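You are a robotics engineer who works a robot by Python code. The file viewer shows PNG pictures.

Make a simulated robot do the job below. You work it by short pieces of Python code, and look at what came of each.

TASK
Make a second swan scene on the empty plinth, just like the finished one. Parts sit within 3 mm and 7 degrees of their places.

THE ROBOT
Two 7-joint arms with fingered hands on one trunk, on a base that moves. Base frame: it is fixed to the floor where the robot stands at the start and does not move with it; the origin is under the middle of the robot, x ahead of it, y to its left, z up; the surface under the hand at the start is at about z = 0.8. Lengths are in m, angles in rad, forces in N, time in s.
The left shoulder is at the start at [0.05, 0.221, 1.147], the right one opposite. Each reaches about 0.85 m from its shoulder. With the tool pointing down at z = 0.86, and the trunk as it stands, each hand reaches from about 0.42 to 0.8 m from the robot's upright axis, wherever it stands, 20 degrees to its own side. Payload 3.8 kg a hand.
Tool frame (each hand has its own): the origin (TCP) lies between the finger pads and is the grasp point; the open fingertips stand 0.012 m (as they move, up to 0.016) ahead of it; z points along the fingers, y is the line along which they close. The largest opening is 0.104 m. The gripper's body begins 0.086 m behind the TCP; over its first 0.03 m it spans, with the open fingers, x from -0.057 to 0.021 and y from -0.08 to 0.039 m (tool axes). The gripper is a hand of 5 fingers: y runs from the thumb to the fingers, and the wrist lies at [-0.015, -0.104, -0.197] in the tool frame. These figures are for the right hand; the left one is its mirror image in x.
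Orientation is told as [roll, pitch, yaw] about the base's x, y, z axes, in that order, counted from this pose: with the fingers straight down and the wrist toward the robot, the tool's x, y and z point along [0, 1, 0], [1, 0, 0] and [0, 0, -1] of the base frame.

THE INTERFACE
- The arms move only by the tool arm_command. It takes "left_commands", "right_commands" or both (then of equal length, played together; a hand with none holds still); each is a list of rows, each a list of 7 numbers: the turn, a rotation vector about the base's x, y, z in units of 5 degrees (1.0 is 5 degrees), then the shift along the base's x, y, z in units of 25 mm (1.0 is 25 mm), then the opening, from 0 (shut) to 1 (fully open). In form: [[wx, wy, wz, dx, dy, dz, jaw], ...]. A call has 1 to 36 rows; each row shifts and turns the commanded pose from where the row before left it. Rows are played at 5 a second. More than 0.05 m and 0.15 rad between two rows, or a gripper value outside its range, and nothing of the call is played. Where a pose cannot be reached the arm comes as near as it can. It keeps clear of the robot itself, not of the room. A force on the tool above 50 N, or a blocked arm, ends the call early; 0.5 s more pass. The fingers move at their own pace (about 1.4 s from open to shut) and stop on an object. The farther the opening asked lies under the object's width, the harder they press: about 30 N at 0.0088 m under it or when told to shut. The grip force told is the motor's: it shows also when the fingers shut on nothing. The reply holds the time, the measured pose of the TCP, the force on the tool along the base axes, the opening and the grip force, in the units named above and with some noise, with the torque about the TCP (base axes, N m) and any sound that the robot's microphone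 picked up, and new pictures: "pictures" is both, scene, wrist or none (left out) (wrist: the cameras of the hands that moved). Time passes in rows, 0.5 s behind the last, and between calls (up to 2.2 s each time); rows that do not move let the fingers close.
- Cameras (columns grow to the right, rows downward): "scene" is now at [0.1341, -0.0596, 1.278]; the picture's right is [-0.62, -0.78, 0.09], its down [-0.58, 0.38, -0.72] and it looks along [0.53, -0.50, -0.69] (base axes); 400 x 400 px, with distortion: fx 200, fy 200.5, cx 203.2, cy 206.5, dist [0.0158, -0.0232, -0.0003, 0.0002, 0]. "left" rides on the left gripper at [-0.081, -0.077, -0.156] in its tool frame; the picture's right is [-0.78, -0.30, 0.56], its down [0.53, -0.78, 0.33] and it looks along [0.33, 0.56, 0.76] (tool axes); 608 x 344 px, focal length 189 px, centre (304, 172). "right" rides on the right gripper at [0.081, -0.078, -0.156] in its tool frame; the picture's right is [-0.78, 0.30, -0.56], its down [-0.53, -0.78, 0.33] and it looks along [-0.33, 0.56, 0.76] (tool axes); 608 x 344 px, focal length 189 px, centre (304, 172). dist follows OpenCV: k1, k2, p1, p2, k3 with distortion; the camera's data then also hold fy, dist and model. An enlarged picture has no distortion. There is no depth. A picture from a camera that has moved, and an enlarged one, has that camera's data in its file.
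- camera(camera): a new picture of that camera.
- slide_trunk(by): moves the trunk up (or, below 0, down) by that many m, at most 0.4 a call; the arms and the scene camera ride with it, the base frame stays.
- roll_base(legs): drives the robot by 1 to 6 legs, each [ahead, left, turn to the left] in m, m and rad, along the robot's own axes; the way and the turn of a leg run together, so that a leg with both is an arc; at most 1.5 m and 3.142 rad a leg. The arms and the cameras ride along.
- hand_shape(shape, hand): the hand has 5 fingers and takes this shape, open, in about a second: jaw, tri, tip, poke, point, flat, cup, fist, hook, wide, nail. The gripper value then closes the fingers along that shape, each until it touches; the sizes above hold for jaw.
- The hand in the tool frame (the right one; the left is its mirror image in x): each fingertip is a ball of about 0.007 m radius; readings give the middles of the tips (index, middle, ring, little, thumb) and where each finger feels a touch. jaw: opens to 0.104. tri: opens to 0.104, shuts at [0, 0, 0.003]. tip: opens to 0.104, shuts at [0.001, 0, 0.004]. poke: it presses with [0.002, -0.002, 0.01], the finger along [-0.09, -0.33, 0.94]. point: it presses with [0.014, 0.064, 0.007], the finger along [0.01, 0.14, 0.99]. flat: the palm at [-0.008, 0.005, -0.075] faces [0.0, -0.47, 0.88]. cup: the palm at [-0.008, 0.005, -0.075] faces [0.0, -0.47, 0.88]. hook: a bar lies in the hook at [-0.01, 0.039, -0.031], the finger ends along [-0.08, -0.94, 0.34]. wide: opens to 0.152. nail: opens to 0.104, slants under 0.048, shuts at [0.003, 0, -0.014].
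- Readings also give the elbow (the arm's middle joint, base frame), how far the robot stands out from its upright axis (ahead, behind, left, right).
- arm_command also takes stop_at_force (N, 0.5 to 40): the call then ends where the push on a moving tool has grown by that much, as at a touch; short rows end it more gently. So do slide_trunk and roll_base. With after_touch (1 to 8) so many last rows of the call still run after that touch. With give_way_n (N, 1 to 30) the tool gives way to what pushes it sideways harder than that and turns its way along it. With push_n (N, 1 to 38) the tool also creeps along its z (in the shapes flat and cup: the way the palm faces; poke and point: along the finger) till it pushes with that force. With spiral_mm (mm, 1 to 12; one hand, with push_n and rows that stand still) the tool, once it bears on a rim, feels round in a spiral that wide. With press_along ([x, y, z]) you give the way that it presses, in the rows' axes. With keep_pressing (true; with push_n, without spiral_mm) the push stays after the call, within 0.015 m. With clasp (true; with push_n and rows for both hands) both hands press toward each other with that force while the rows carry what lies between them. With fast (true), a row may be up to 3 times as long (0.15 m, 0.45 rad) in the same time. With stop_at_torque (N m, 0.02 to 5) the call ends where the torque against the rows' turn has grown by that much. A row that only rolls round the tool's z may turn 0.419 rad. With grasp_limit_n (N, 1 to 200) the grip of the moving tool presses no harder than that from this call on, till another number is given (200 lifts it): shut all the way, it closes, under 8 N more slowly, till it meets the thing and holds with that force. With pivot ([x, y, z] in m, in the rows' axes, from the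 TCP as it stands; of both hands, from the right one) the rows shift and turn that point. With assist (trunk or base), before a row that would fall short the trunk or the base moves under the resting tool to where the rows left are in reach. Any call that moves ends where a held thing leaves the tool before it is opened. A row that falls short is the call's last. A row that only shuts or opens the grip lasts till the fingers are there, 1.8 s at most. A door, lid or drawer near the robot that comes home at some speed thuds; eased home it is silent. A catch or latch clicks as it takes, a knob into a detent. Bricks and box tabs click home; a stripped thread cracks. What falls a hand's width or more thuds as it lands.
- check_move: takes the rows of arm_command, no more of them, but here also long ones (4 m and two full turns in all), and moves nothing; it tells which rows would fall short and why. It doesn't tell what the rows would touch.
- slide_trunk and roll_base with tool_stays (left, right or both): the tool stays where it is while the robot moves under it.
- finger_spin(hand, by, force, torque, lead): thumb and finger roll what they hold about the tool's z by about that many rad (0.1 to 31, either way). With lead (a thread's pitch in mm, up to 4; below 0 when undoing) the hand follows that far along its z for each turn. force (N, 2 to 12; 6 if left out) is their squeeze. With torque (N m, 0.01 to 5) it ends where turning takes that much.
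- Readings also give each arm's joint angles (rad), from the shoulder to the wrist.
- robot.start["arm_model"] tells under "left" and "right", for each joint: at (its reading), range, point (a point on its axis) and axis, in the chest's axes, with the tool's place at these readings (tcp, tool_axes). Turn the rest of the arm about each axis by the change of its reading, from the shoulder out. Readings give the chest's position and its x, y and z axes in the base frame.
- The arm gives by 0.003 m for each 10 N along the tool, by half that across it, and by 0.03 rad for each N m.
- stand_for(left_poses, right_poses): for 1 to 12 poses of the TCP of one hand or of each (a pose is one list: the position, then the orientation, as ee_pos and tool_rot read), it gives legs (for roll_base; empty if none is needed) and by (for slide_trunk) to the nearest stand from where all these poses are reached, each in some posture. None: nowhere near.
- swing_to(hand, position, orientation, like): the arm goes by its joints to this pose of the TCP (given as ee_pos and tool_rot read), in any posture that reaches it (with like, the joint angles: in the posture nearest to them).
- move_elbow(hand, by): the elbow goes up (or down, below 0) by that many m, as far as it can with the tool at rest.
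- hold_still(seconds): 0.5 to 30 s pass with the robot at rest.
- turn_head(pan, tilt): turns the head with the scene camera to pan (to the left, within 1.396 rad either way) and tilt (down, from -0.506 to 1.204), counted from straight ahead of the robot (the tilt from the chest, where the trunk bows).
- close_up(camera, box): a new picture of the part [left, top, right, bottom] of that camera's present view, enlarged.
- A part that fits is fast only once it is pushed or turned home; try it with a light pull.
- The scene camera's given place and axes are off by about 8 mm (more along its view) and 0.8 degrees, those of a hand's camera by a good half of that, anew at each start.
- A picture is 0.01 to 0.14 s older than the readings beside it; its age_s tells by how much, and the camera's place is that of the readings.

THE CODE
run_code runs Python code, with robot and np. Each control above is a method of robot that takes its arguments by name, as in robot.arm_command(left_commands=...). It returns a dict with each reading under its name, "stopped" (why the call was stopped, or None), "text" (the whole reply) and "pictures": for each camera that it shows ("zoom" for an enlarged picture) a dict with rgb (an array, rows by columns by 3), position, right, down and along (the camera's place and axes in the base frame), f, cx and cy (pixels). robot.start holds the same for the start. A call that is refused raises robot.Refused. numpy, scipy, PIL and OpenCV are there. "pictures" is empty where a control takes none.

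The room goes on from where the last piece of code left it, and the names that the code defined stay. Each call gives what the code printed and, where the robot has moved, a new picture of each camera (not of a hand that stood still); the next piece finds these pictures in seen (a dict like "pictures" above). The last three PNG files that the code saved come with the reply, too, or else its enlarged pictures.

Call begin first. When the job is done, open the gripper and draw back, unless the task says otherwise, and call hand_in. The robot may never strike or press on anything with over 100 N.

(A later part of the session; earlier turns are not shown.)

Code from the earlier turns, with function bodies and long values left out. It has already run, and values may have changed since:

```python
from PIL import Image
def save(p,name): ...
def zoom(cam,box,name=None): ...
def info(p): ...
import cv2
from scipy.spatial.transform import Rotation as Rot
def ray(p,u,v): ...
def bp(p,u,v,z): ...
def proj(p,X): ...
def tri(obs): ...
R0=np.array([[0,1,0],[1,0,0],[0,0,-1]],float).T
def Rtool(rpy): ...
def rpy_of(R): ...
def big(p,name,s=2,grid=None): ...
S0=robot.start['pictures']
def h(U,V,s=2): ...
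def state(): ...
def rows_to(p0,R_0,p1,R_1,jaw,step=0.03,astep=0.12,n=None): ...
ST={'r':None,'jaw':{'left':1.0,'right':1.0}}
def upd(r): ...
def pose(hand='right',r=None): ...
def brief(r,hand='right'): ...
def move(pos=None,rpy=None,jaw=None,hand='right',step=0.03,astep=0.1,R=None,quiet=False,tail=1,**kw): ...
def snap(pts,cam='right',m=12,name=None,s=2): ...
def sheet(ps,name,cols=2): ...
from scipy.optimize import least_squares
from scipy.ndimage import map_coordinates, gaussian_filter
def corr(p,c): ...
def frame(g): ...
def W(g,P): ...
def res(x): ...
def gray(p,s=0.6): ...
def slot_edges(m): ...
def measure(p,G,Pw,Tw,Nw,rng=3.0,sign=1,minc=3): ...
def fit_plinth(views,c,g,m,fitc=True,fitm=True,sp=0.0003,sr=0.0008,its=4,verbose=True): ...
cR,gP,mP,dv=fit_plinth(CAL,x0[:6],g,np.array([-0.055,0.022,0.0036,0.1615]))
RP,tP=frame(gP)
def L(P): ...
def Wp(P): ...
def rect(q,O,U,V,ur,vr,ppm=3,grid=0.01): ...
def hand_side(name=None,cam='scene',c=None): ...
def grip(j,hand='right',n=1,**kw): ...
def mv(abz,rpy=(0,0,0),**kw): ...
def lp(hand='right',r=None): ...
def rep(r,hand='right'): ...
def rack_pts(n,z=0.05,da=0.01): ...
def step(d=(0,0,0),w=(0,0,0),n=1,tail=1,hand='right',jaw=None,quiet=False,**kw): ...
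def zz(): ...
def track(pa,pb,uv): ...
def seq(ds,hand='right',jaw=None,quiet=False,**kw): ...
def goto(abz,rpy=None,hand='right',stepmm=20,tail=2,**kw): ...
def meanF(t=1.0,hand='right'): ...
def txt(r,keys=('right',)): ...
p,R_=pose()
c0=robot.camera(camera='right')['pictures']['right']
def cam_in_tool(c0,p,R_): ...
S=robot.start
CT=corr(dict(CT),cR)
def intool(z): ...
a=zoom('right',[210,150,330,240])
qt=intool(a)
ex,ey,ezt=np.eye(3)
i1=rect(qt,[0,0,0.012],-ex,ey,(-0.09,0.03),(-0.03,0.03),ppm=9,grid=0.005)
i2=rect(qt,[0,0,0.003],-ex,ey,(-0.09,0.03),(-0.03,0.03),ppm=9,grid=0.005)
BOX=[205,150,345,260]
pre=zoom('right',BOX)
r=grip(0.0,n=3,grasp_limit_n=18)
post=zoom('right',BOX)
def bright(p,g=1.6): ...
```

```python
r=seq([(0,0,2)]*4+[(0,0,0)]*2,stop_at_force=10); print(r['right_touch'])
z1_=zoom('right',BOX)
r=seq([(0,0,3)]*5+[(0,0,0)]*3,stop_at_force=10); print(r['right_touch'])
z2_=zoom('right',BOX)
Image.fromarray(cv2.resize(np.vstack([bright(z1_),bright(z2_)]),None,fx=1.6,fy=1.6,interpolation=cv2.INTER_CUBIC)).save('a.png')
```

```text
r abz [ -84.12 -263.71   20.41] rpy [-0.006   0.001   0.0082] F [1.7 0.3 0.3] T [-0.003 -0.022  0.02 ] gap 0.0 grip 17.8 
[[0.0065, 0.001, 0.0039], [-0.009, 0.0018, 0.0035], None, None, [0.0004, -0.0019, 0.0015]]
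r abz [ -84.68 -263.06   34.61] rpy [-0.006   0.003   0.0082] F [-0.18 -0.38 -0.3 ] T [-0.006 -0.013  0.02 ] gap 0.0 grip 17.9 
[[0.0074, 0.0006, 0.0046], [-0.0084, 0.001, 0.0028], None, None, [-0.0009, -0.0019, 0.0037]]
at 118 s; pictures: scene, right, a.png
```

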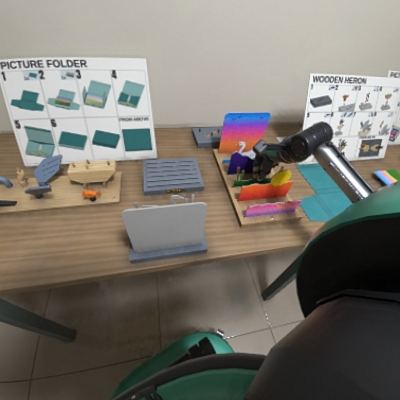

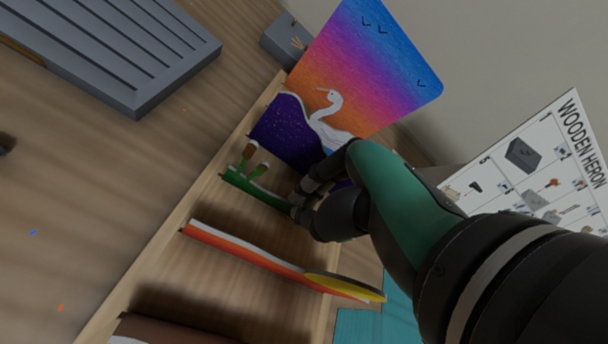

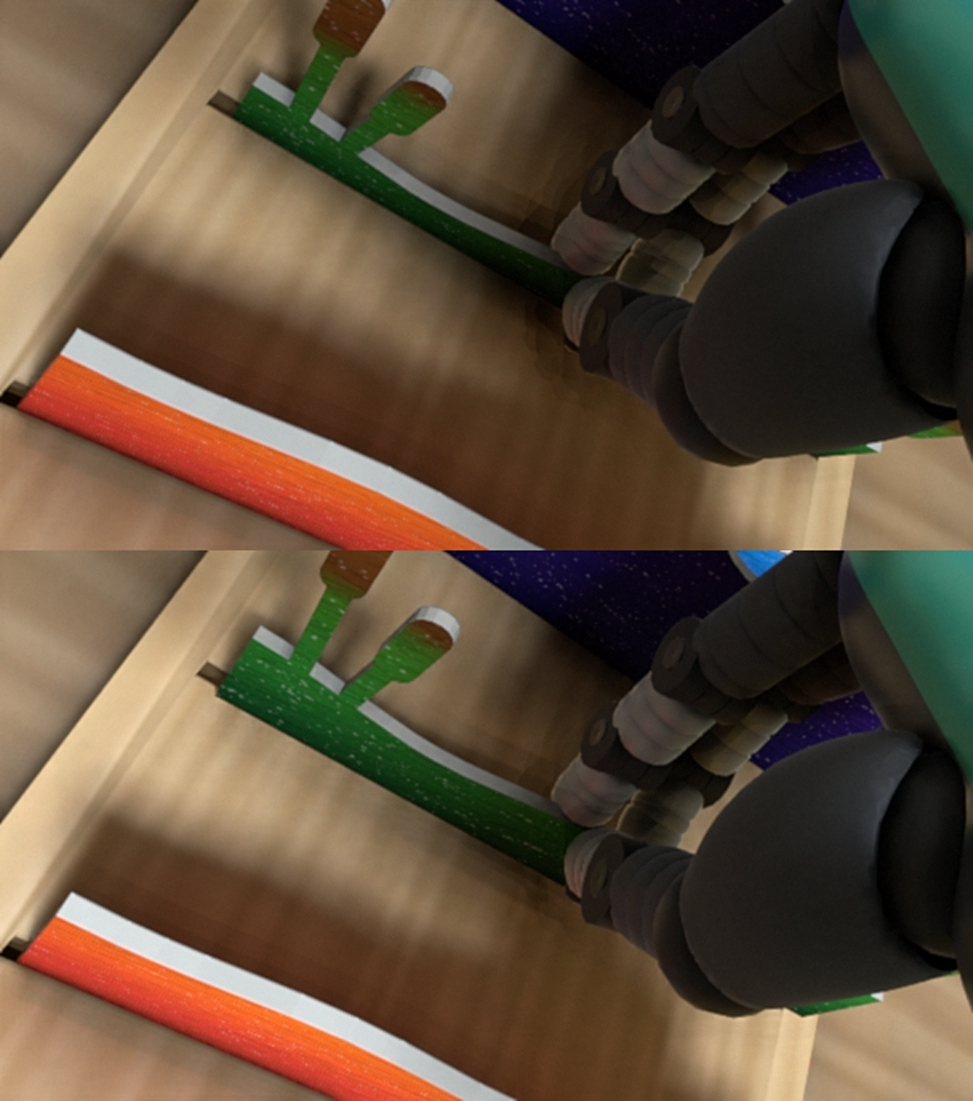

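```python
r=seq([(0,0,8)]*2+[(0,0,15)]*6+[(0,0,0)]*2,stop_at_force=6)
z3_=zoom('right',BOX)
Image.fromarray(cv2.resize(bright(z3_),None,fx=2,fy=2,interpolation=cv2.INTER_CUBIC)).save('a.png')
# candidate viewing poses for the left camera
CL=cam_in_tool(S0['left'],np.array(S['left_ee_pos']),Rtool(S['left_tool_rot'])); print(CL)
pl,Rl=pose('left')
for cam_abz in [(-0.055,0.21,0.21),(-0.03,0.21,0.21),(0,0.21,0.21),(-0.055,0.24,0.17)]:
  for rpy in [(-0.45,0,0),(-0.45,-0.3,0),(-0.7,0,0),(-0.45,-0.3,0.3),(-0.3,-0.5,-0.3)]:
    R_=RP@Rot.from_euler('xyz',rpy).as_matrix()@R0
    tcp=Wp(cam_abz)-R_@CL['position']
    q=dict(position=Wp(cam_abz),right=R_@CL['right'],down=R_@CL['down'],along=R_@CL['along'],f=188.7,cx=304,cy=172)
    uv=proj(q,Wp([[-0.055,0.08,0],[-0.055,-0.08,0],[0.055,0.08,0],[0.055,-0.08,0]]))
    t=robot.check_move(left_commands=rows_to(pl,Rl,tcp,R_,1,n=4))['text']
    print(cam_abz,rpy,'tcp',(L(tcp)*1000).round(0),uv.round(0).ravel(),t[:60].replace('\n',' '))
```

```text
r abz [ -84.49 -261.82  142.31] rpy [-0.007   0.003   0.0072] F [ 0.15 -0.69  0.2 ] T [-0.005 -0.044 -0.04 ] gap 0.0 grip 17.7 
{'position': array([-0.0815, -0.0784, -0.1554]), 'right': array([-0.7762, -0.2966,  0.5564]), 'down': array([ 0.5352, -0.7766,  0.3325]), 'along': array([0.3334, 0.556 , 0.7614])}
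(-0.055, 0.21, 0.21) (-0.45, 0, 0) tcp [ 23. 216.  35.] [470. 244. 620. 186. 402. 158. 516. 117.] every row is in reach left fingertips at the last pose, as n
(-0.055, 0.21, 0.21) (-0.45, -0.3, 0) tcp [ 72. 216.  66.] [544. 326. 737. 248. 430. 212. 552. 166.] every row is in reach left fingertips at the last pose, as n
(-0.055, 0.21, 0.21) (-0.7, 0, 0) tcp [ 23. 172.  39.] [407. 268. 513. 227. 359. 183. 449. 162.] every row is in reach left fingertips at the last pose, as n
(-0.055, 0.21, 0.21) (-0.45, -0.3, 0.3) tcp [ 64. 253.  66.] [ 619.  413. 1149.  456.  487.  235.  711.  219.] every row is in reach left fingertips at the last pose, as n
(-0.055, 0.21, 0.21) (-0.3, -0.5, -0.3) tcp [ 99. 196.  96.] [612. 327. 726. 188. 438. 227. 526. 155.] left hand would fall short: row 4 (row 4: the arm is stretch
(-0.03, 0.21, 0.21) (-0.45, 0, 0) tcp [ 48. 216.  35.] [492. 272. 654. 209. 414. 174. 535. 129.] left hand would fall short: row 4 (row 4: the arm is stretch
(-0.03, 0.21, 0.21) (-0.45, -0.3, 0) tcp [ 97. 216.  66.] [594. 375. 816. 283. 447. 229. 581. 179.] left hand would fall short: row 4 (row 4: the arm is stretch
(-0.03, 0.21, 0.21) (-0.7, 0, 0) tcp [ 48. 172.  39.] [422. 295. 532. 247. 368. 198. 461. 174.] left hand would fall short: row 4 (row 4: the arm is stretch
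(-0.03, 0.21, 0.21) (-0.45, -0.3, 0.3) tcp [ 89. 253.  66.] [ 684.  500. 1431.  608.  506.  260.  764.  248.] every row is in reach left fingertips at the last pose, as n
(-0.03, 0.21, 0.21) (-0.3, -0.5, -0.3) tcp [124. 196.  96.] [700. 377. 814. 203. 462. 241. 556. 160.] left hand would fall short: row 4 (row 4: the arm is stretch
(0, 0.21, 0.21) (-0.45, 0, 0) tcp [ 78. 216.  35.] [525. 313. 703. 242. 431. 195. 561. 147.] left hand would fall short: row 4 (row 4: the arm is stretch
(0, 0.21, 0.21) (-0.45, -0.3, 0) tcp [127. 216.  66.] [681. 461. 950. 343. 473. 255. 623. 198.] left hand would fall short: row 4 (row 4: the arm is stretch
(0, 0.21, 0.21) (-0.7, 0, 0) tcp [ 78. 172.  39.] [444. 333. 559. 275. 380. 220. 477. 191.] left hand would fall short: row 4 (row 4: the arm is stretch
(0, 0.21, 0.21) (-0.45, -0.3, 0.3) tcp [119. 253.  66.] [ 811.  672. 2195. 1021.  534.  299.  851.  295.] left hand would fall short: row 4 (row 4: the arm is stretch
(0, 0.21, 0.21) (-0.3, -0.5, -0.3) tcp [154. 196.  96.] [877. 477. 972. 229. 500. 263. 601. 168.] left hand would fall short: row 4 (row 4: the arm is stretch
(-0.055, 0.24, 0.17) (-0.45, 0, 0) tcp [ 23. 246.  -5.] [534. 219. 715. 150. 437. 127. 567.  81.] every row is in reach left fingertips at the last pose, as n
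(-0.055, 0.24, 0.17) (-0.45, -0.3, 0) tcp [ 72. 246.  26.] [628. 293. 857. 200. 463. 179. 599. 128.] every row is in reach left fingertips at the last pose, as n
(-0.055, 0.24, 0.17) (-0.7, 0, 0) tcp [ 23. 202.  -1.] [456. 249. 565. 207. 390. 160. 484. 140.] left hand would fall short: row 4 (row 4: the arm is stretch
(-0.055, 0.24, 0.17) (-0.45, -0.3, 0.3) tcp [ 64. 283.  26.] [ 798.  428. 1846.  513.  546.  207.  841.  180.] every row is in reach left fingertips at the last pose, as n
(-0.055, 0.24, 0.17) (-0.3, -0.5, -0.3) tcp [ 99. 226.  56.] [666. 261. 780. 123. 455. 187. 546. 115.] left hand would fall short: row 4 (row 4: the arm is stretch
at 123 s; pictures: scene, right, a.png
```

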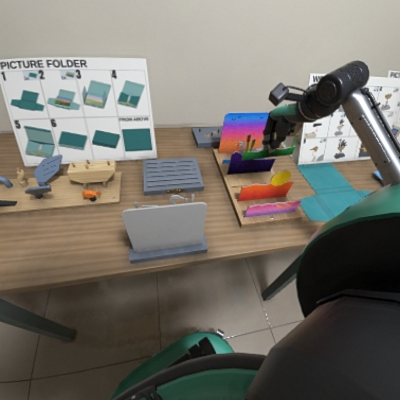

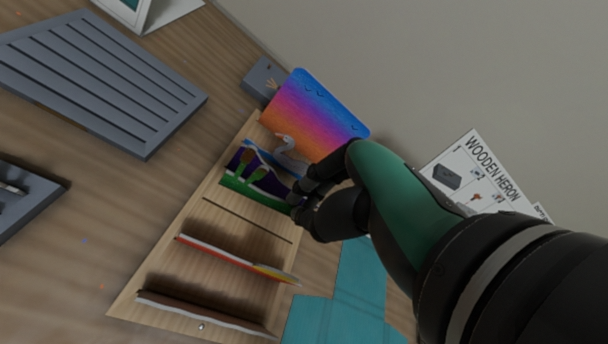

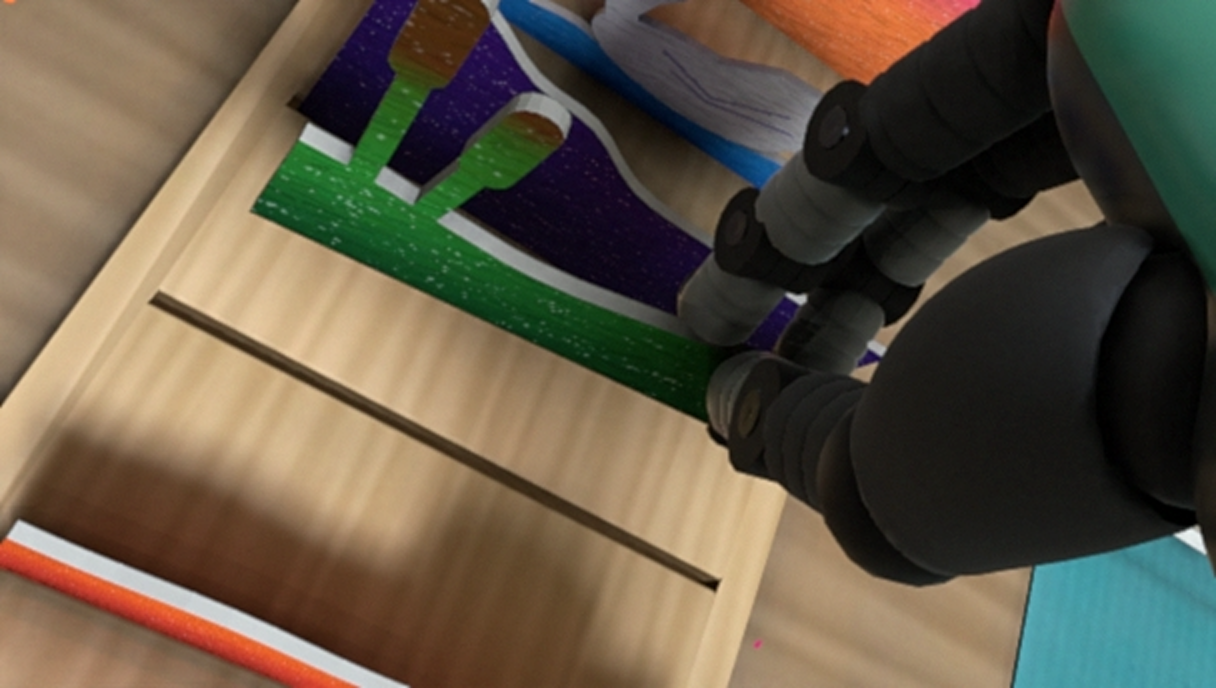

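```python
txt(ST['r'])
r=meanF(0.5); print(r['right_touch'],r['right_fingertips'])
z4_=zoom('right',BOX)
f0=[(150,69),(126,105),(208,103),(268,58),(214,42)]
print(track(z3_,z4_,f0)-np.array(f0))
Image.fromarray(cv2.resize(bright(z4_),None,fx=2,fy=2,interpolation=cv2.INTER_CUBIC)).save('a.png')
b=zoom('scene',[230,105,310,175]); big(b,'b.png')
```

```text
time_s: 123.0
right_ee_pos: [0.4224, -0.4776, 0.9612]
right_tool_rot: [-0.007, 0.003, -0.343]
right_wrist_force: [-0.1, -0.7, 0.2]
right_mean force: [-0.03, -0.13, -0.43]
right_wrist_torque: [-0.02, -0.04, -0.04]
right_finger_gap: 0.0
right_grip_force: 17.7
right_shape: tri
right_fingertips: [[0.008, 0.0053, 0.0034], [-0.0099, 0.0064, 0.0025], [-0.0252, -0.0042, -0.0664], [-0.0368, -0.0045, -0.07], [-0.0009, -0.0071, 0.002]]
right_touch: [[0.0099, -0.0006, 0.0025], [-0.0112, 0.0016, 0.0029], -, -, [-0.0008, -0.0018, 0.0029]]
right_joint angles: [-0.152, 0.986, 0.677, 2.121, 0.906, -1.532, 0.429]
right_elbow: [0.0318, -0.4727, 0.9988]
right joints allow a turn about the tool's z of: [1.047, -2.094]
r abz [ -84.49 -261.82  142.31] rpy [-0.008   0.003   0.0062] F [ 0.11 -0.6  -0.1 ] T [-0.015 -0.016 -0.02 ] gap 0.0 grip 17.8 
[[0.0096, 0.0001, 0.0044], [-0.0108, 0.0014, 0.0033], None, None, [-0.0011, -0.0024, 0.0027]] [[0.0099, 0.0038, 0.0042], [-0.0099, 0.0064, 0.0025], [-0.0252, -0.0042, -0.0664], [-0.0368, -0.0045, -0.07], [-0.0009, -0.0071, 0.002]]
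[[-3.3723  4.4964]
 [-1.8365  4.6578]
 [-3.0383  3.3641]
 [-5.2125  2.7251]
 [-5.6305  3.6878]]
at 124 s; pictures: scene, a.png, b.png
```

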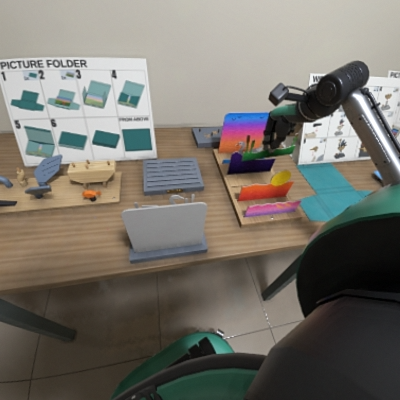

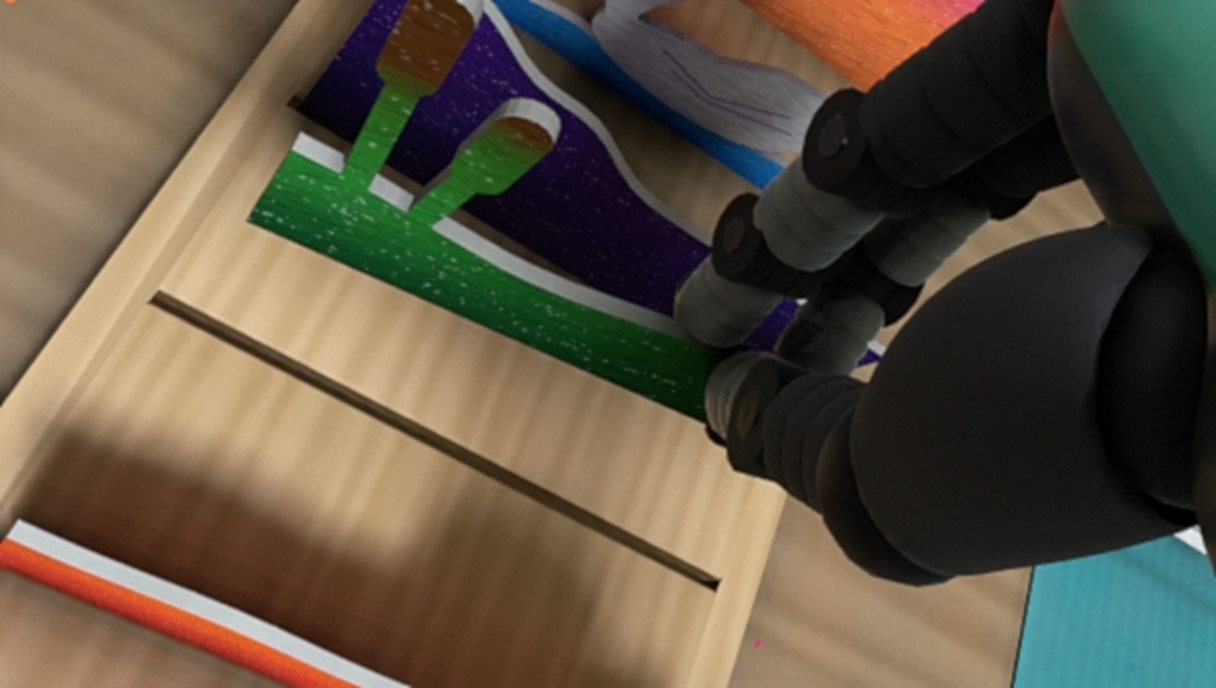

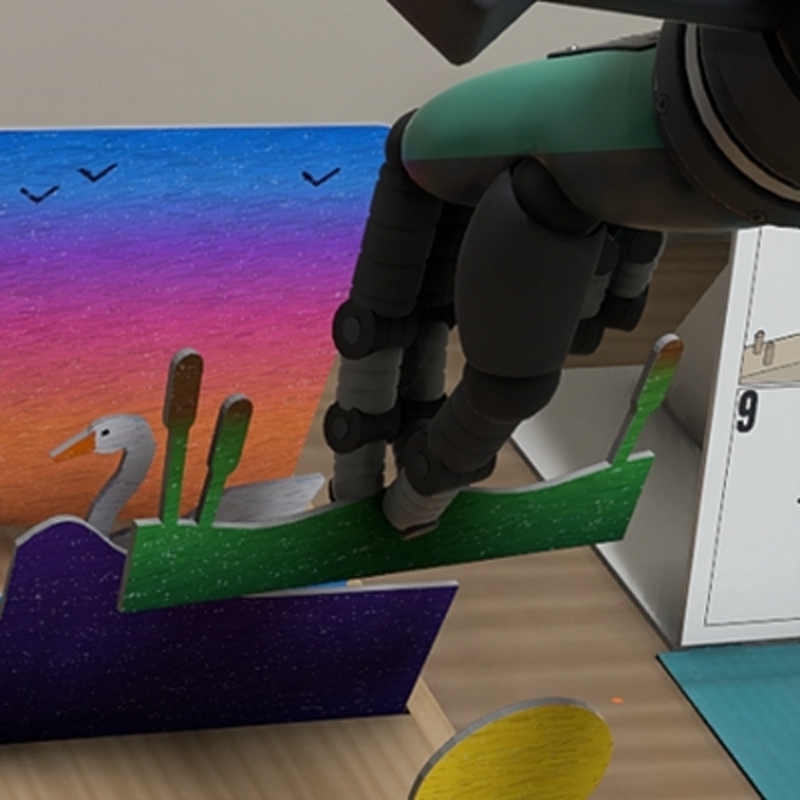

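```python
f1=track(z3_,z4_,f0)
t0=ST['r']['time_s']
r=seq([(0,0,0)],grasp_limit_n=8); print(r['time_s']-t0,r['right_touch'],r['right_fingertips'])
z5_=zoom('right',BOX); f2=track(z4_,z5_,f1); print(f2-f1)
z6_=zoom('right',BOX); f3=track(z5_,z6_,f2); print(f3-f2)
Image.fromarray(cv2.resize(bright(z6_),None,fx=2,fy=2,interpolation=cv2.INTER_CUBIC)).save('a.png')
```

```text
r abz [ -84.49 -261.82  142.31] rpy [-0.008   0.003   0.0062] F [-0.4  -0.36  0.6 ] T [-0.006 -0.013  0.01 ] gap 0.0 grip 9.8 
0.7000000000000028 [[0.0083, -0.0003, 0.0035], [-0.0098, 0.0007, 0.003], None, None, [0.0002, -0.0017, 0.0026]] [[0.0093, 0.0051, 0.0036], [-0.0089, 0.0063, 0.0031], [-0.0252, -0.0042, -0.0664], [-0.0368, -0.0045, -0.07], [-0.0003, -0.008, 0.0028]]
[[-1.4329 -0.7373]
 [-1.5501 -1.1587]
 [-1.1658 -0.4881]
 [-0.9267  0.091 ]
 [-0.5981 -0.04  ]]
[[-0.0131 -0.0132]
 [ 0.0087 -0.    ]
 [ 0.0189  0.0159]
 [ 0.0132 -0.0028]
 [ 0.0204 -0.0165]]
at 124 s; pictures: scene, a.png
```

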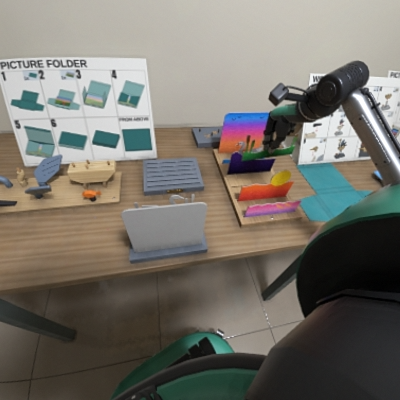

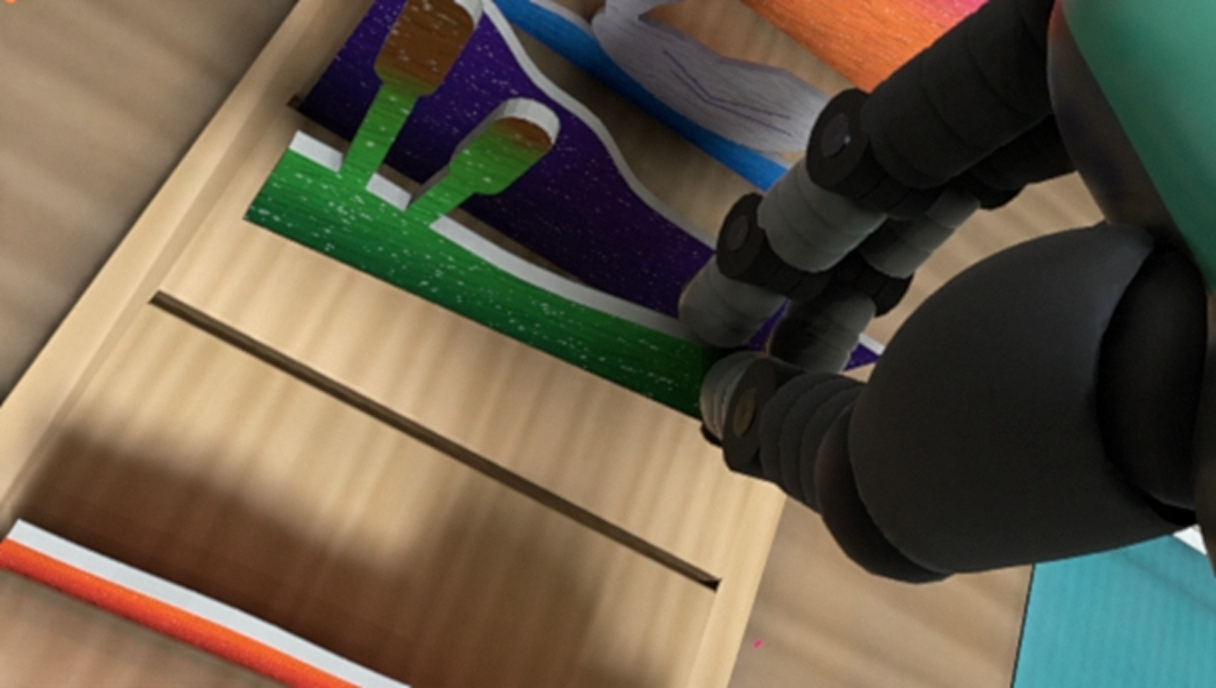

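```python
r=goto((-54,-150,125),tail=0,stepmm=25); z7_=zoom('right',BOX); f4=track(z6_,z7_,f3); print(f4-f3)
r=goto((-54,0,55),stepmm=25); z8_=zoom('right',BOX); f5=track(z7_,z8_,f4); print(f5-f4)
print(r['right_touch'])
big(z8_,'a.png')
b=zoom('scene',[130,130,220,205]); big(b,'b.png')
```

```text
r abz [ -54.73 -148.01  125.01] rpy [-0.006   0.      0.0032] F [ 0.29 -0.21 -0.3 ] T [0.025 0.02  0.02 ] gap 0.0 grip 7.8 
[[-12.7109   7.5143]
 [-31.5556   1.9325]
 [ -1.7064  -0.1186]
 [ -4.3079   2.3811]
 [ 59.6432 166.8792]]
r abz [-53.9   -0.15  56.01] rpy [-0.005  -0.001   0.0042] F [0.02 0.54 0.  ] T [-0.008  0.05  -0.02 ] gap 0.0003 grip 7.9 
[[ -7.6125   7.783 ]
 [-50.4989 -48.0149]
 [-91.807  -17.5363]
 [159.4275 124.8476]
 [ 47.805   75.6319]]
[[0.008, 0.0, 0.0033], [-0.0094, 0.0003, 0.003], None, None, [-0.0002, -0.0016, 0.0026]]
at 128 s; pictures: scene, right, a.png, b.png
```

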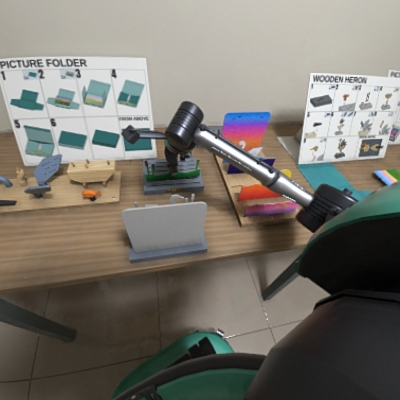

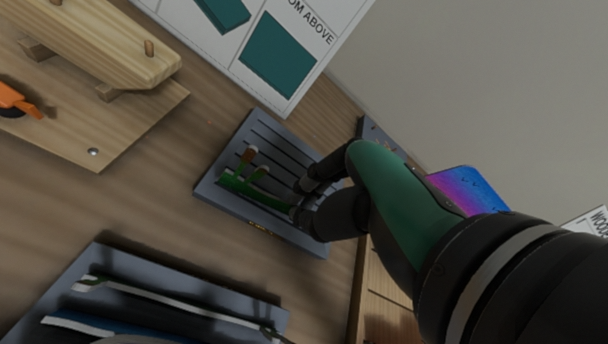

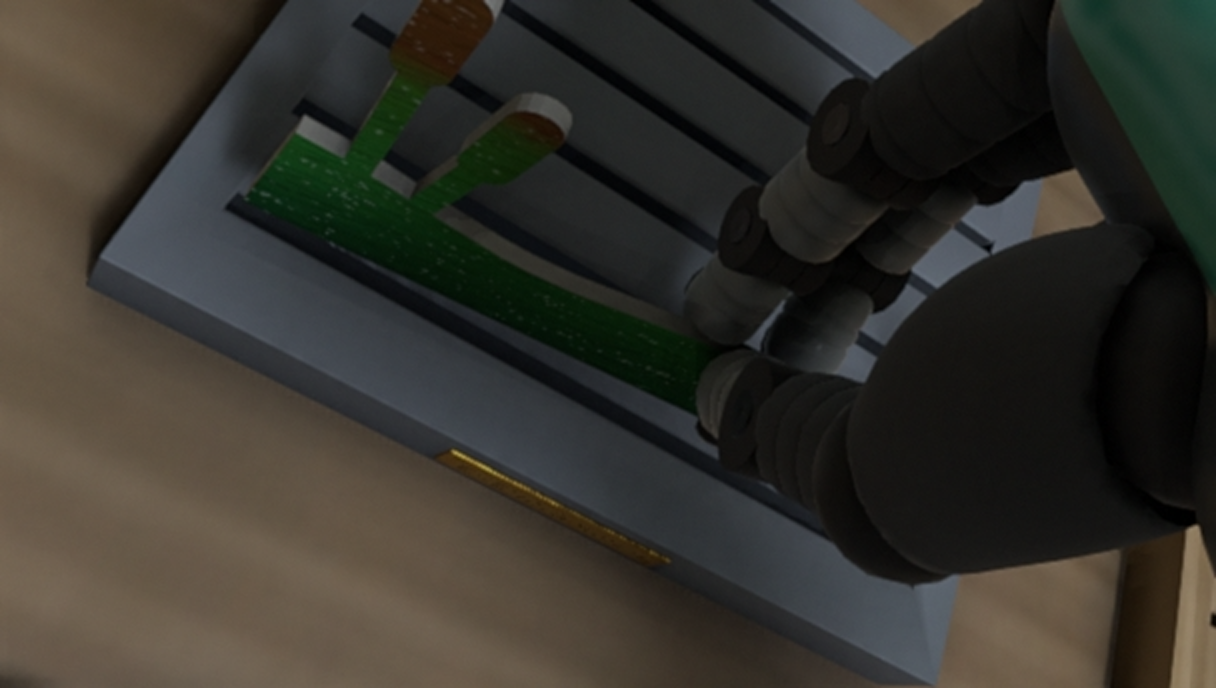

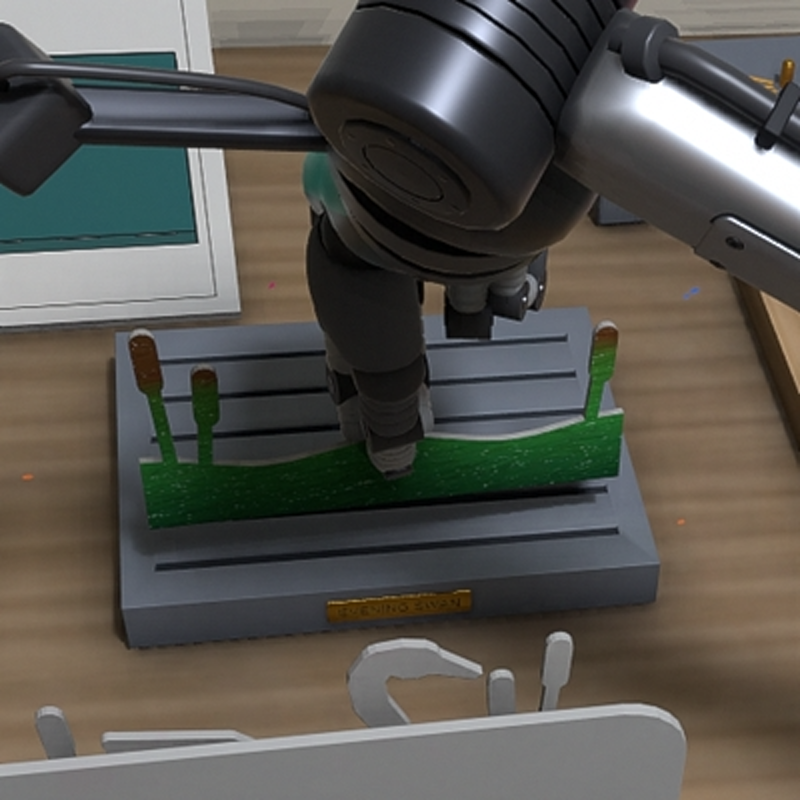

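```python
upd(robot.hand_shape(shape='fist',hand='left'))
print(lp('left'))
r=goto((0,260,170),(-0.45,0,0),hand='left',stepmm=40,tail=0,stop_at_force=None) if False else goto((0,260,170),(-0.45,0,0),hand='left',stepmm=40,tail=0)
r=goto((20,216,85),(-0.45,0,0),hand='left',stepmm=25,tail=2)
PLT=Wp([[a,b,z] for a in(-0.075,0.075) for b in(-0.093,0.093) for z in (0,0.0)])
zl=snap(np.vstack([PLT,Wp([[-0.055,0.08,0.1],[-0.055,-0.08,0.1]])]),cam='left',name='a.png',m=4)
z9_=zoom('right',BOX); big(z9_,'b.png')
```

```text
(array([-0.2813,  0.3578,  0.281 ]), array([0.001 , 0.001 , 0.3512]))
l abz [ -1.77 263.75 169.81] rpy [-0.451   0.002  -0.0018] F [ 0.59  0.43 -0.3 ] T [-0.01   0.028 -0.03 ] gap 0.0001 grip 0.1 
l abz [ 20.34 213.7   84.81] rpy [-0.451   0.002  -0.0018] F [ 0.43 -0.59  0.6 ] T [ 0.015  0.016 -0.03 ] gap 0.0001 grip 0.1
at 133 s; pictures: scene, left, a.png, b.png
```

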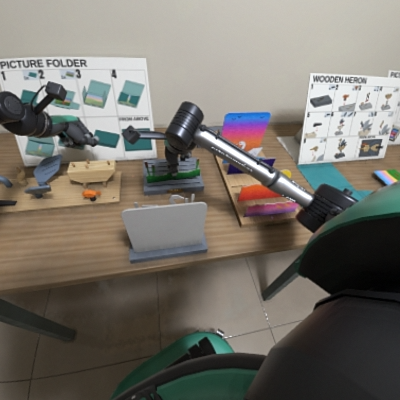

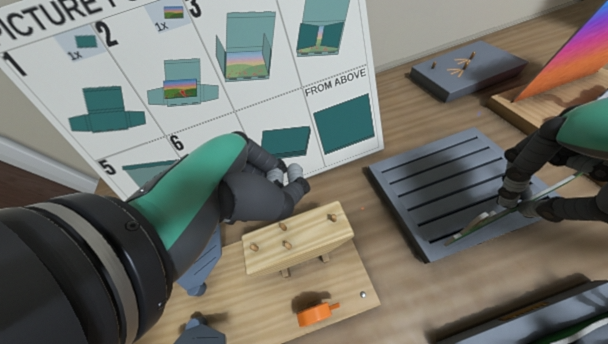

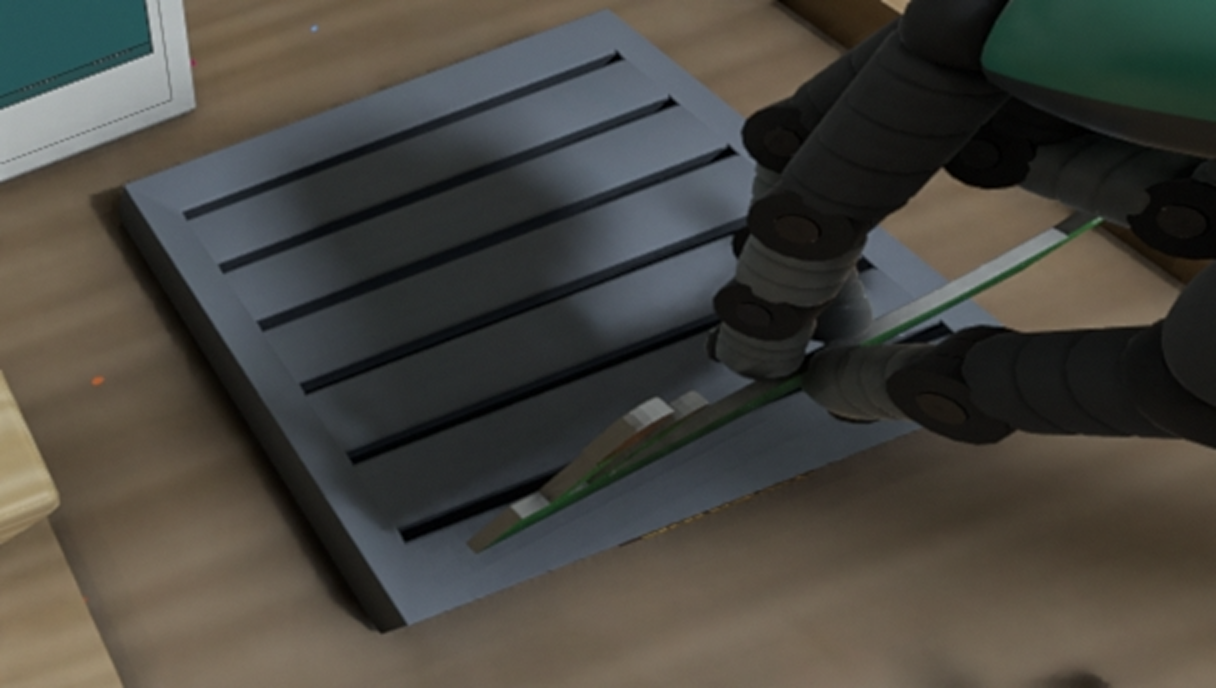

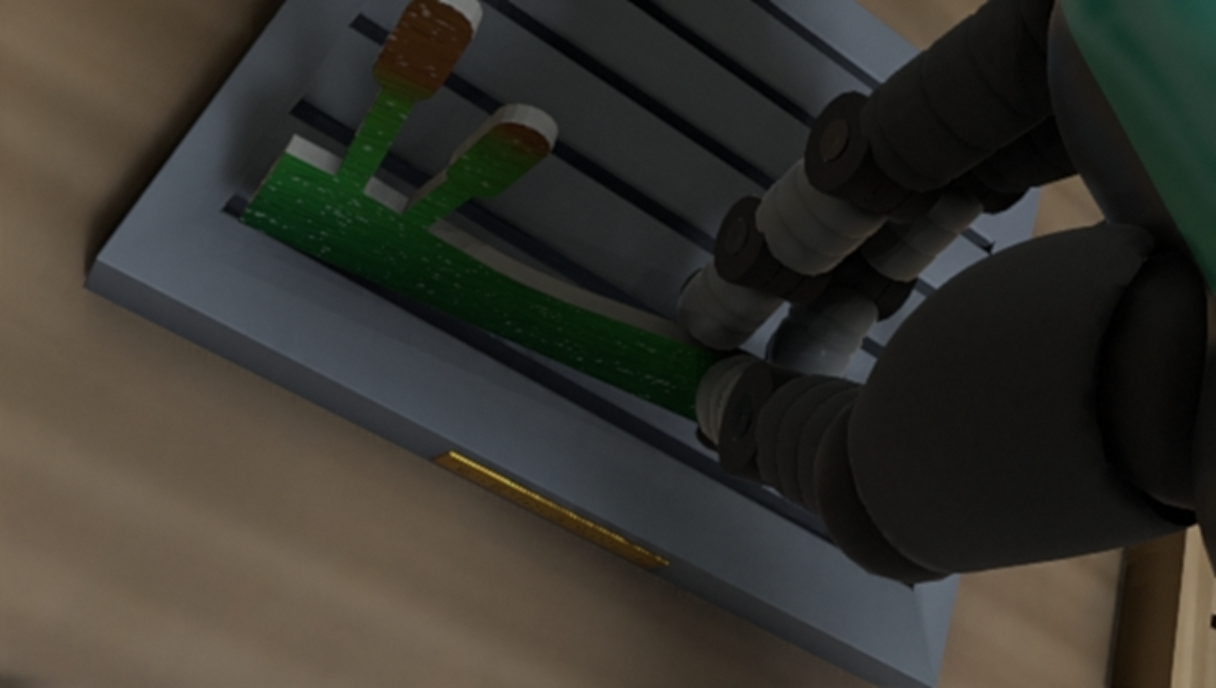

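```python
PA,PB=0.0742,0.0925
SA=[mP[0]+i*mP[1] for i in range(6)]; SL=mP[3]/2; SW=mP[2]
CORN=dict(BL=[PA,PB,0],BR=[PA,-PB,0],FR=[-PA,-PB,0],FL=[-PA,PB,0])
def toL(p):
    q=dict(p); q['position']=L(p['position'])
    for k in('right','down','along'): q[k]=np.array(p[k])@RP
    return q
def pnp(q,P,uv,c0=np.zeros(6),sp=0.008,sr=0.015):
    f=lambda c:np.r_[(proj(corr(q,c),np.array(P,float))-np.array(uv)).ravel(),(c-c0)/np.array([sp]*3+[sr]*3)*0.5]
    s=least_squares(f,c0,x_scale=0.001); return s.x,np.abs(s.fun[:-6]).max()
def reg(q,c0,sp=0.002,sr=0.003,rngs=(6,4,2.5,1.5),verbose=False):
    G=gray(q); c=np.array(c0,float); P,T,N=slot_edges(mP)
    for rng in rngs:
        qq=corr(q,c); uv,n,ok=measure(qq,G,P,T,N,rng=rng,minc=1.5)
        # keep only points where the outside looks like the grey plinth
        o=uv+n*2.5; col=np.stack([map_coordinates(np.asarray(q['rgb'],float)[...,k],[o[:,1],o[:,0]],order=1,mode='nearest') for k in range(3)],1)
        ok&=(col[:,2]>col[:,0]*1.02)&(col[:,2]>=col[:,1]*0.97)&(col[:,2]<col[:,0]*1.6)&(col.mean(1)>22)
        f=lambda c_:np.r_[((proj(corr(q,c_),P)-uv)*n).sum(1)[ok],(c_-c0)/np.array([sp]*3+[sr]*3)*0.4]
        s=least_squares(f,c,x_scale=0.001,loss='cauchy',f_scale=max(0.35,rng/5)); c=s.x
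    if verbose: print('reg n',ok.sum(),'med',np.median(np.abs(s.fun[:-6])).round(3),'dc',((c-c0)*1000).round(1))
    return c
ql=toL(zl)
cL,e=pnp(ql,[CORN['BL'],CORN['BR'],CORN['FL']]+[[SA[5-i],SL,0] for i in range(6)]+[[SA[5-i],-SL,0] for i in range(3)],
   [h(*x) for x in [(123,186),(608,10),(409,624),(187,215),(223,268),(261,325),(304,388),(351,458),(403,537),(618,56),(674,102),(731,152)]]); print(cL,e)
cL=reg(ql,cL,verbose=True)
qs=toL(b); cS,e=pnp(qs,[CORN[k] for k in('BL','BR','FR','FL')],[h(*x) for x in [(116,333),(588,308),(660,565),(123,608)]],sp=0.012); print(cS,e)
cS=reg(qs,cS,verbose=True,rngs=(2.5,2,1.5))
zs=zoom('scene',[135,140,215,205]); qs=toL(zs); c_=reg(qs,cS,verbose=True,rngs=(2.5,2,1.5)); qs=corr(qs,c_)
qr=toL(z9_); qr=corr(qr,reg(qr,cR,verbose=True)); ql=corr(ql,cL)
def overlay(q,segs=(),s=2,g=1.4,slots=True):
    im=cv2.resize(bright(q,g),None,fx=s,fy=s,interpolation=cv2.INTER_CUBIC)
    def ln(A,B,col):
        uv=(proj(q,np.array([A,B],float))+0.5)*s-0.5
        cv2.line(im,tuple(int(x) for x in uv[0]*16),tuple(int(x) for x in uv[1]*16),col,1,cv2.LINE_AA,4)
    if slots:
      for a in SA:
        c=[[a-SW/2,SL,0],[a+SW/2,SL,0],[a+SW/2,-SL,0],[a-SW/2,-SL,0]]
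        for i in range(4): ln(c[i],c[(i+1)%4],(255,255,0))
    for A,B in segs: ln(A,B,(255,0,0))
    return im
Image.fromarray(overlay(ql)).save('a.png');Image.fromarray(overlay(qr)).save('b.png');Image.fromarray(overlay(qs)).save('c.png')
print('BL',tri([(ql,*h(476,552)),(qr,*h(241,220))])); print('TL',tri([(ql,*h(523,517)),(qr,*h(285,151))]))
```

```text
[ 0.0045  0.0057 -0.0082 -0.0048  0.0038 -0.0013] 1.7091433873245307
reg n 183 med 0.18 dc [ 3.2  1.  -1.   5.5 -8.8  3.6]
[ 0.0071  0.0093 -0.0011 -0.0056  0.0115 -0.0049] 0.3617037123047453
reg n 130 med 0.098 dc [ 0.1 -1.4  2.6 -1.6 -0.5  2.4]
reg n 125 med 0.1 dc [ 0.9 -0.3  0.4 -0.2 -1.6 -0.1]
reg n 85 med 0.181 dc [-1.2 -0.1  0.7  1.8  1.3  2.4]
BL (array([-0.0651,  0.078 ,  0.0226]), array([0.0002, 0.0002]))
TL (array([-0.0631,  0.0788,  0.0495]), array([0., 0.]))
at 133 s; pictures: a.png, b.png, c.png
```

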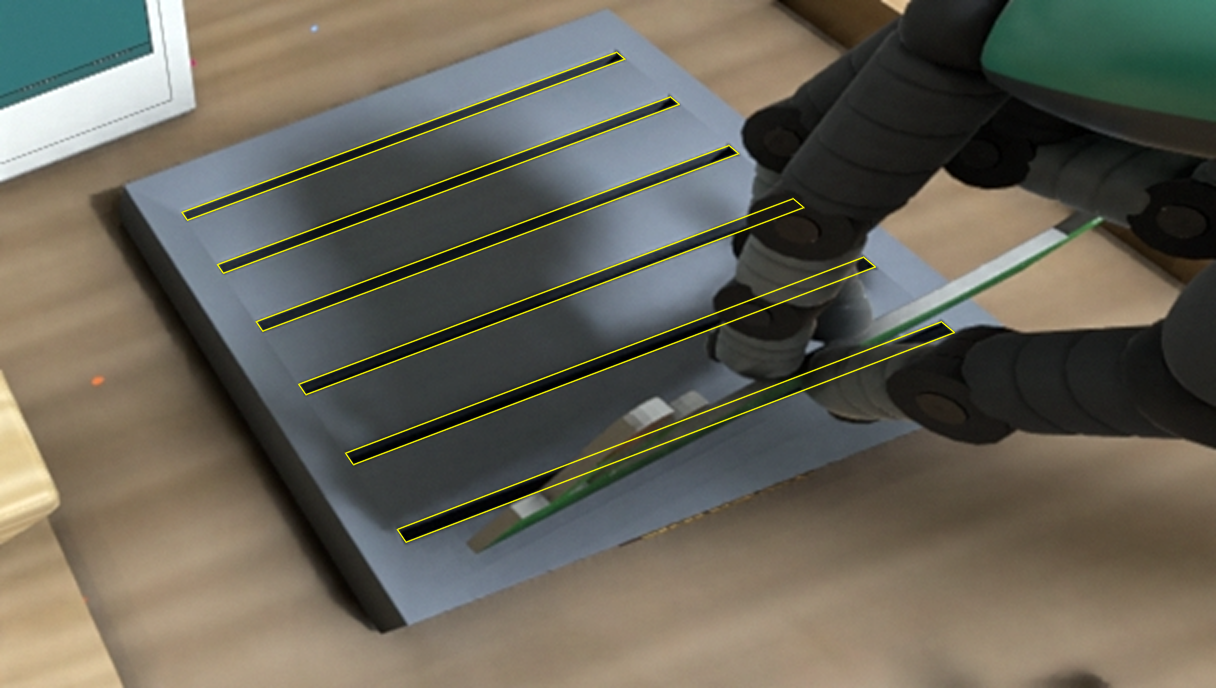

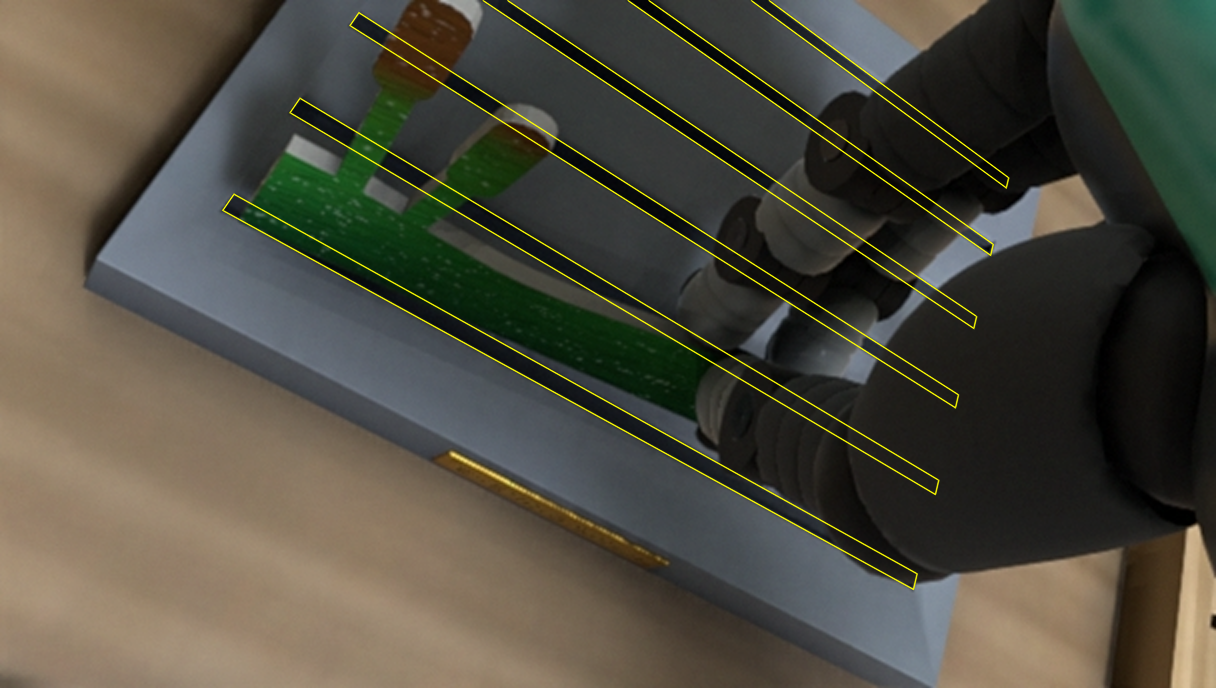

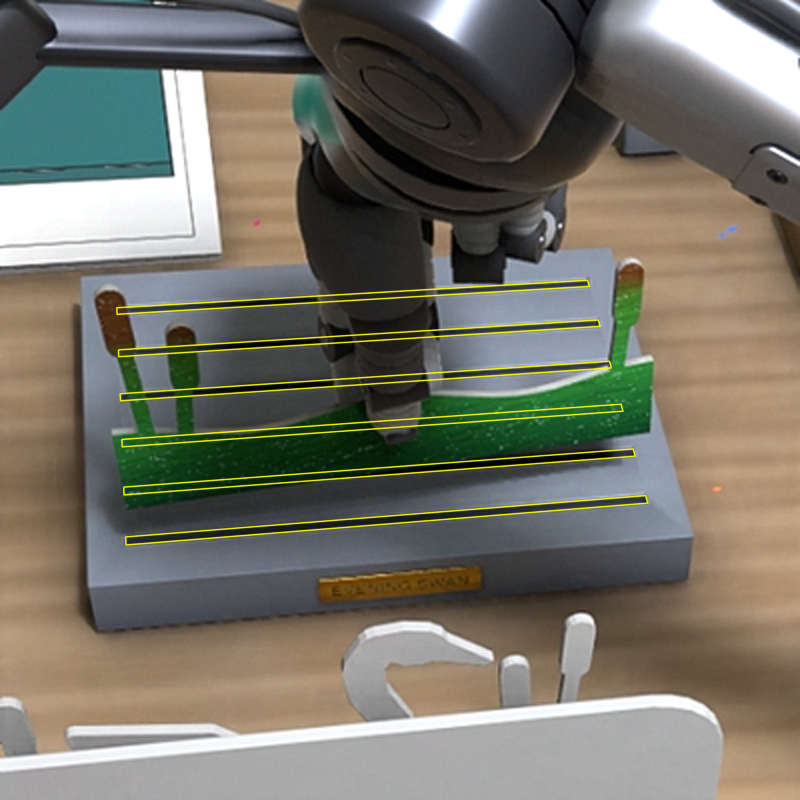

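```python
HW=0.0798; TH=0.0015
def PW(x,P): return np.asarray(P,float)@Rot.from_euler('xyz',x[3:6]).as_matrix().T+x[:3]
def fit_manual(obs,x0):
    f=lambda x:np.concatenate([proj(q,PW(x,[P]))[0]-np.array(uv) for q,P,uv in obs])
    s=least_squares(f,x0,x_scale=0.001); return s.x,s.fun
Hh=0.027
obs=[(ql,[-TH,HW,0],h(476,552)),(qr,[-TH,HW,0],h(241,220)),(ql,[-TH,HW,Hh],h(523,517)),(qr,[-TH,HW,Hh],h(285,151)),
(qs,[-TH,HW,0],h(127,508)),(qs,[-TH,HW,Hh],h(113,434)),(qs,[-TH,-HW,0],h(650,432)),(qs,[-TH,-HW,Hh],h(653,361))]
xp,e=fit_manual(obs,[-0.055,0,0.022,0,0.07,0.1]); print(xp,e.round(1))
def outline(x,Hl,Hr):
    c=PW(x,[[-TH,HW,Hl],[-TH,HW,0],[-TH,-HW,0],[-TH,-HW,Hr]]); d=PW(x,[[TH,HW,0],[TH,HW,Hl]])
    return [(c[0],c[1]),(c[1],c[2]),(c[2],c[3]),(c[1],d[0]),(d[0],d[1])]
def chroma(q,col):
    I=np.asarray(q['rgb'],float); I=gaussian_filter(I,(0.7,0.7,0))
    return (I@np.array(col,float))/(I.sum(2)+25)*300
COL=dict(reed=(-0.6,1,-0.4))
Image.fromarray(np.clip(np.vstack([chroma(ql,COL['reed']),chroma(qr,COL['reed']),np.pad(chroma(qs,COL['reed']),((0,0),(0,208)))])*2+40,0,255).astype(np.uint8)).save('a.png')
Image.fromarray(overlay(ql,outline(xp,Hh,Hh),slots=False)).save('b.png')
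```

```text
[-0.0568 -0.0014  0.0238 -0.0164  0.0752  0.0827] [-0.1 -0.5 -0.5  0.   0.2 -0.1  0.6  0.1 -0.4  0.3 -0.8  0.6  0.2  0.1  0.2 -0.2]
at 133 s; pictures: a.png, b.png
```

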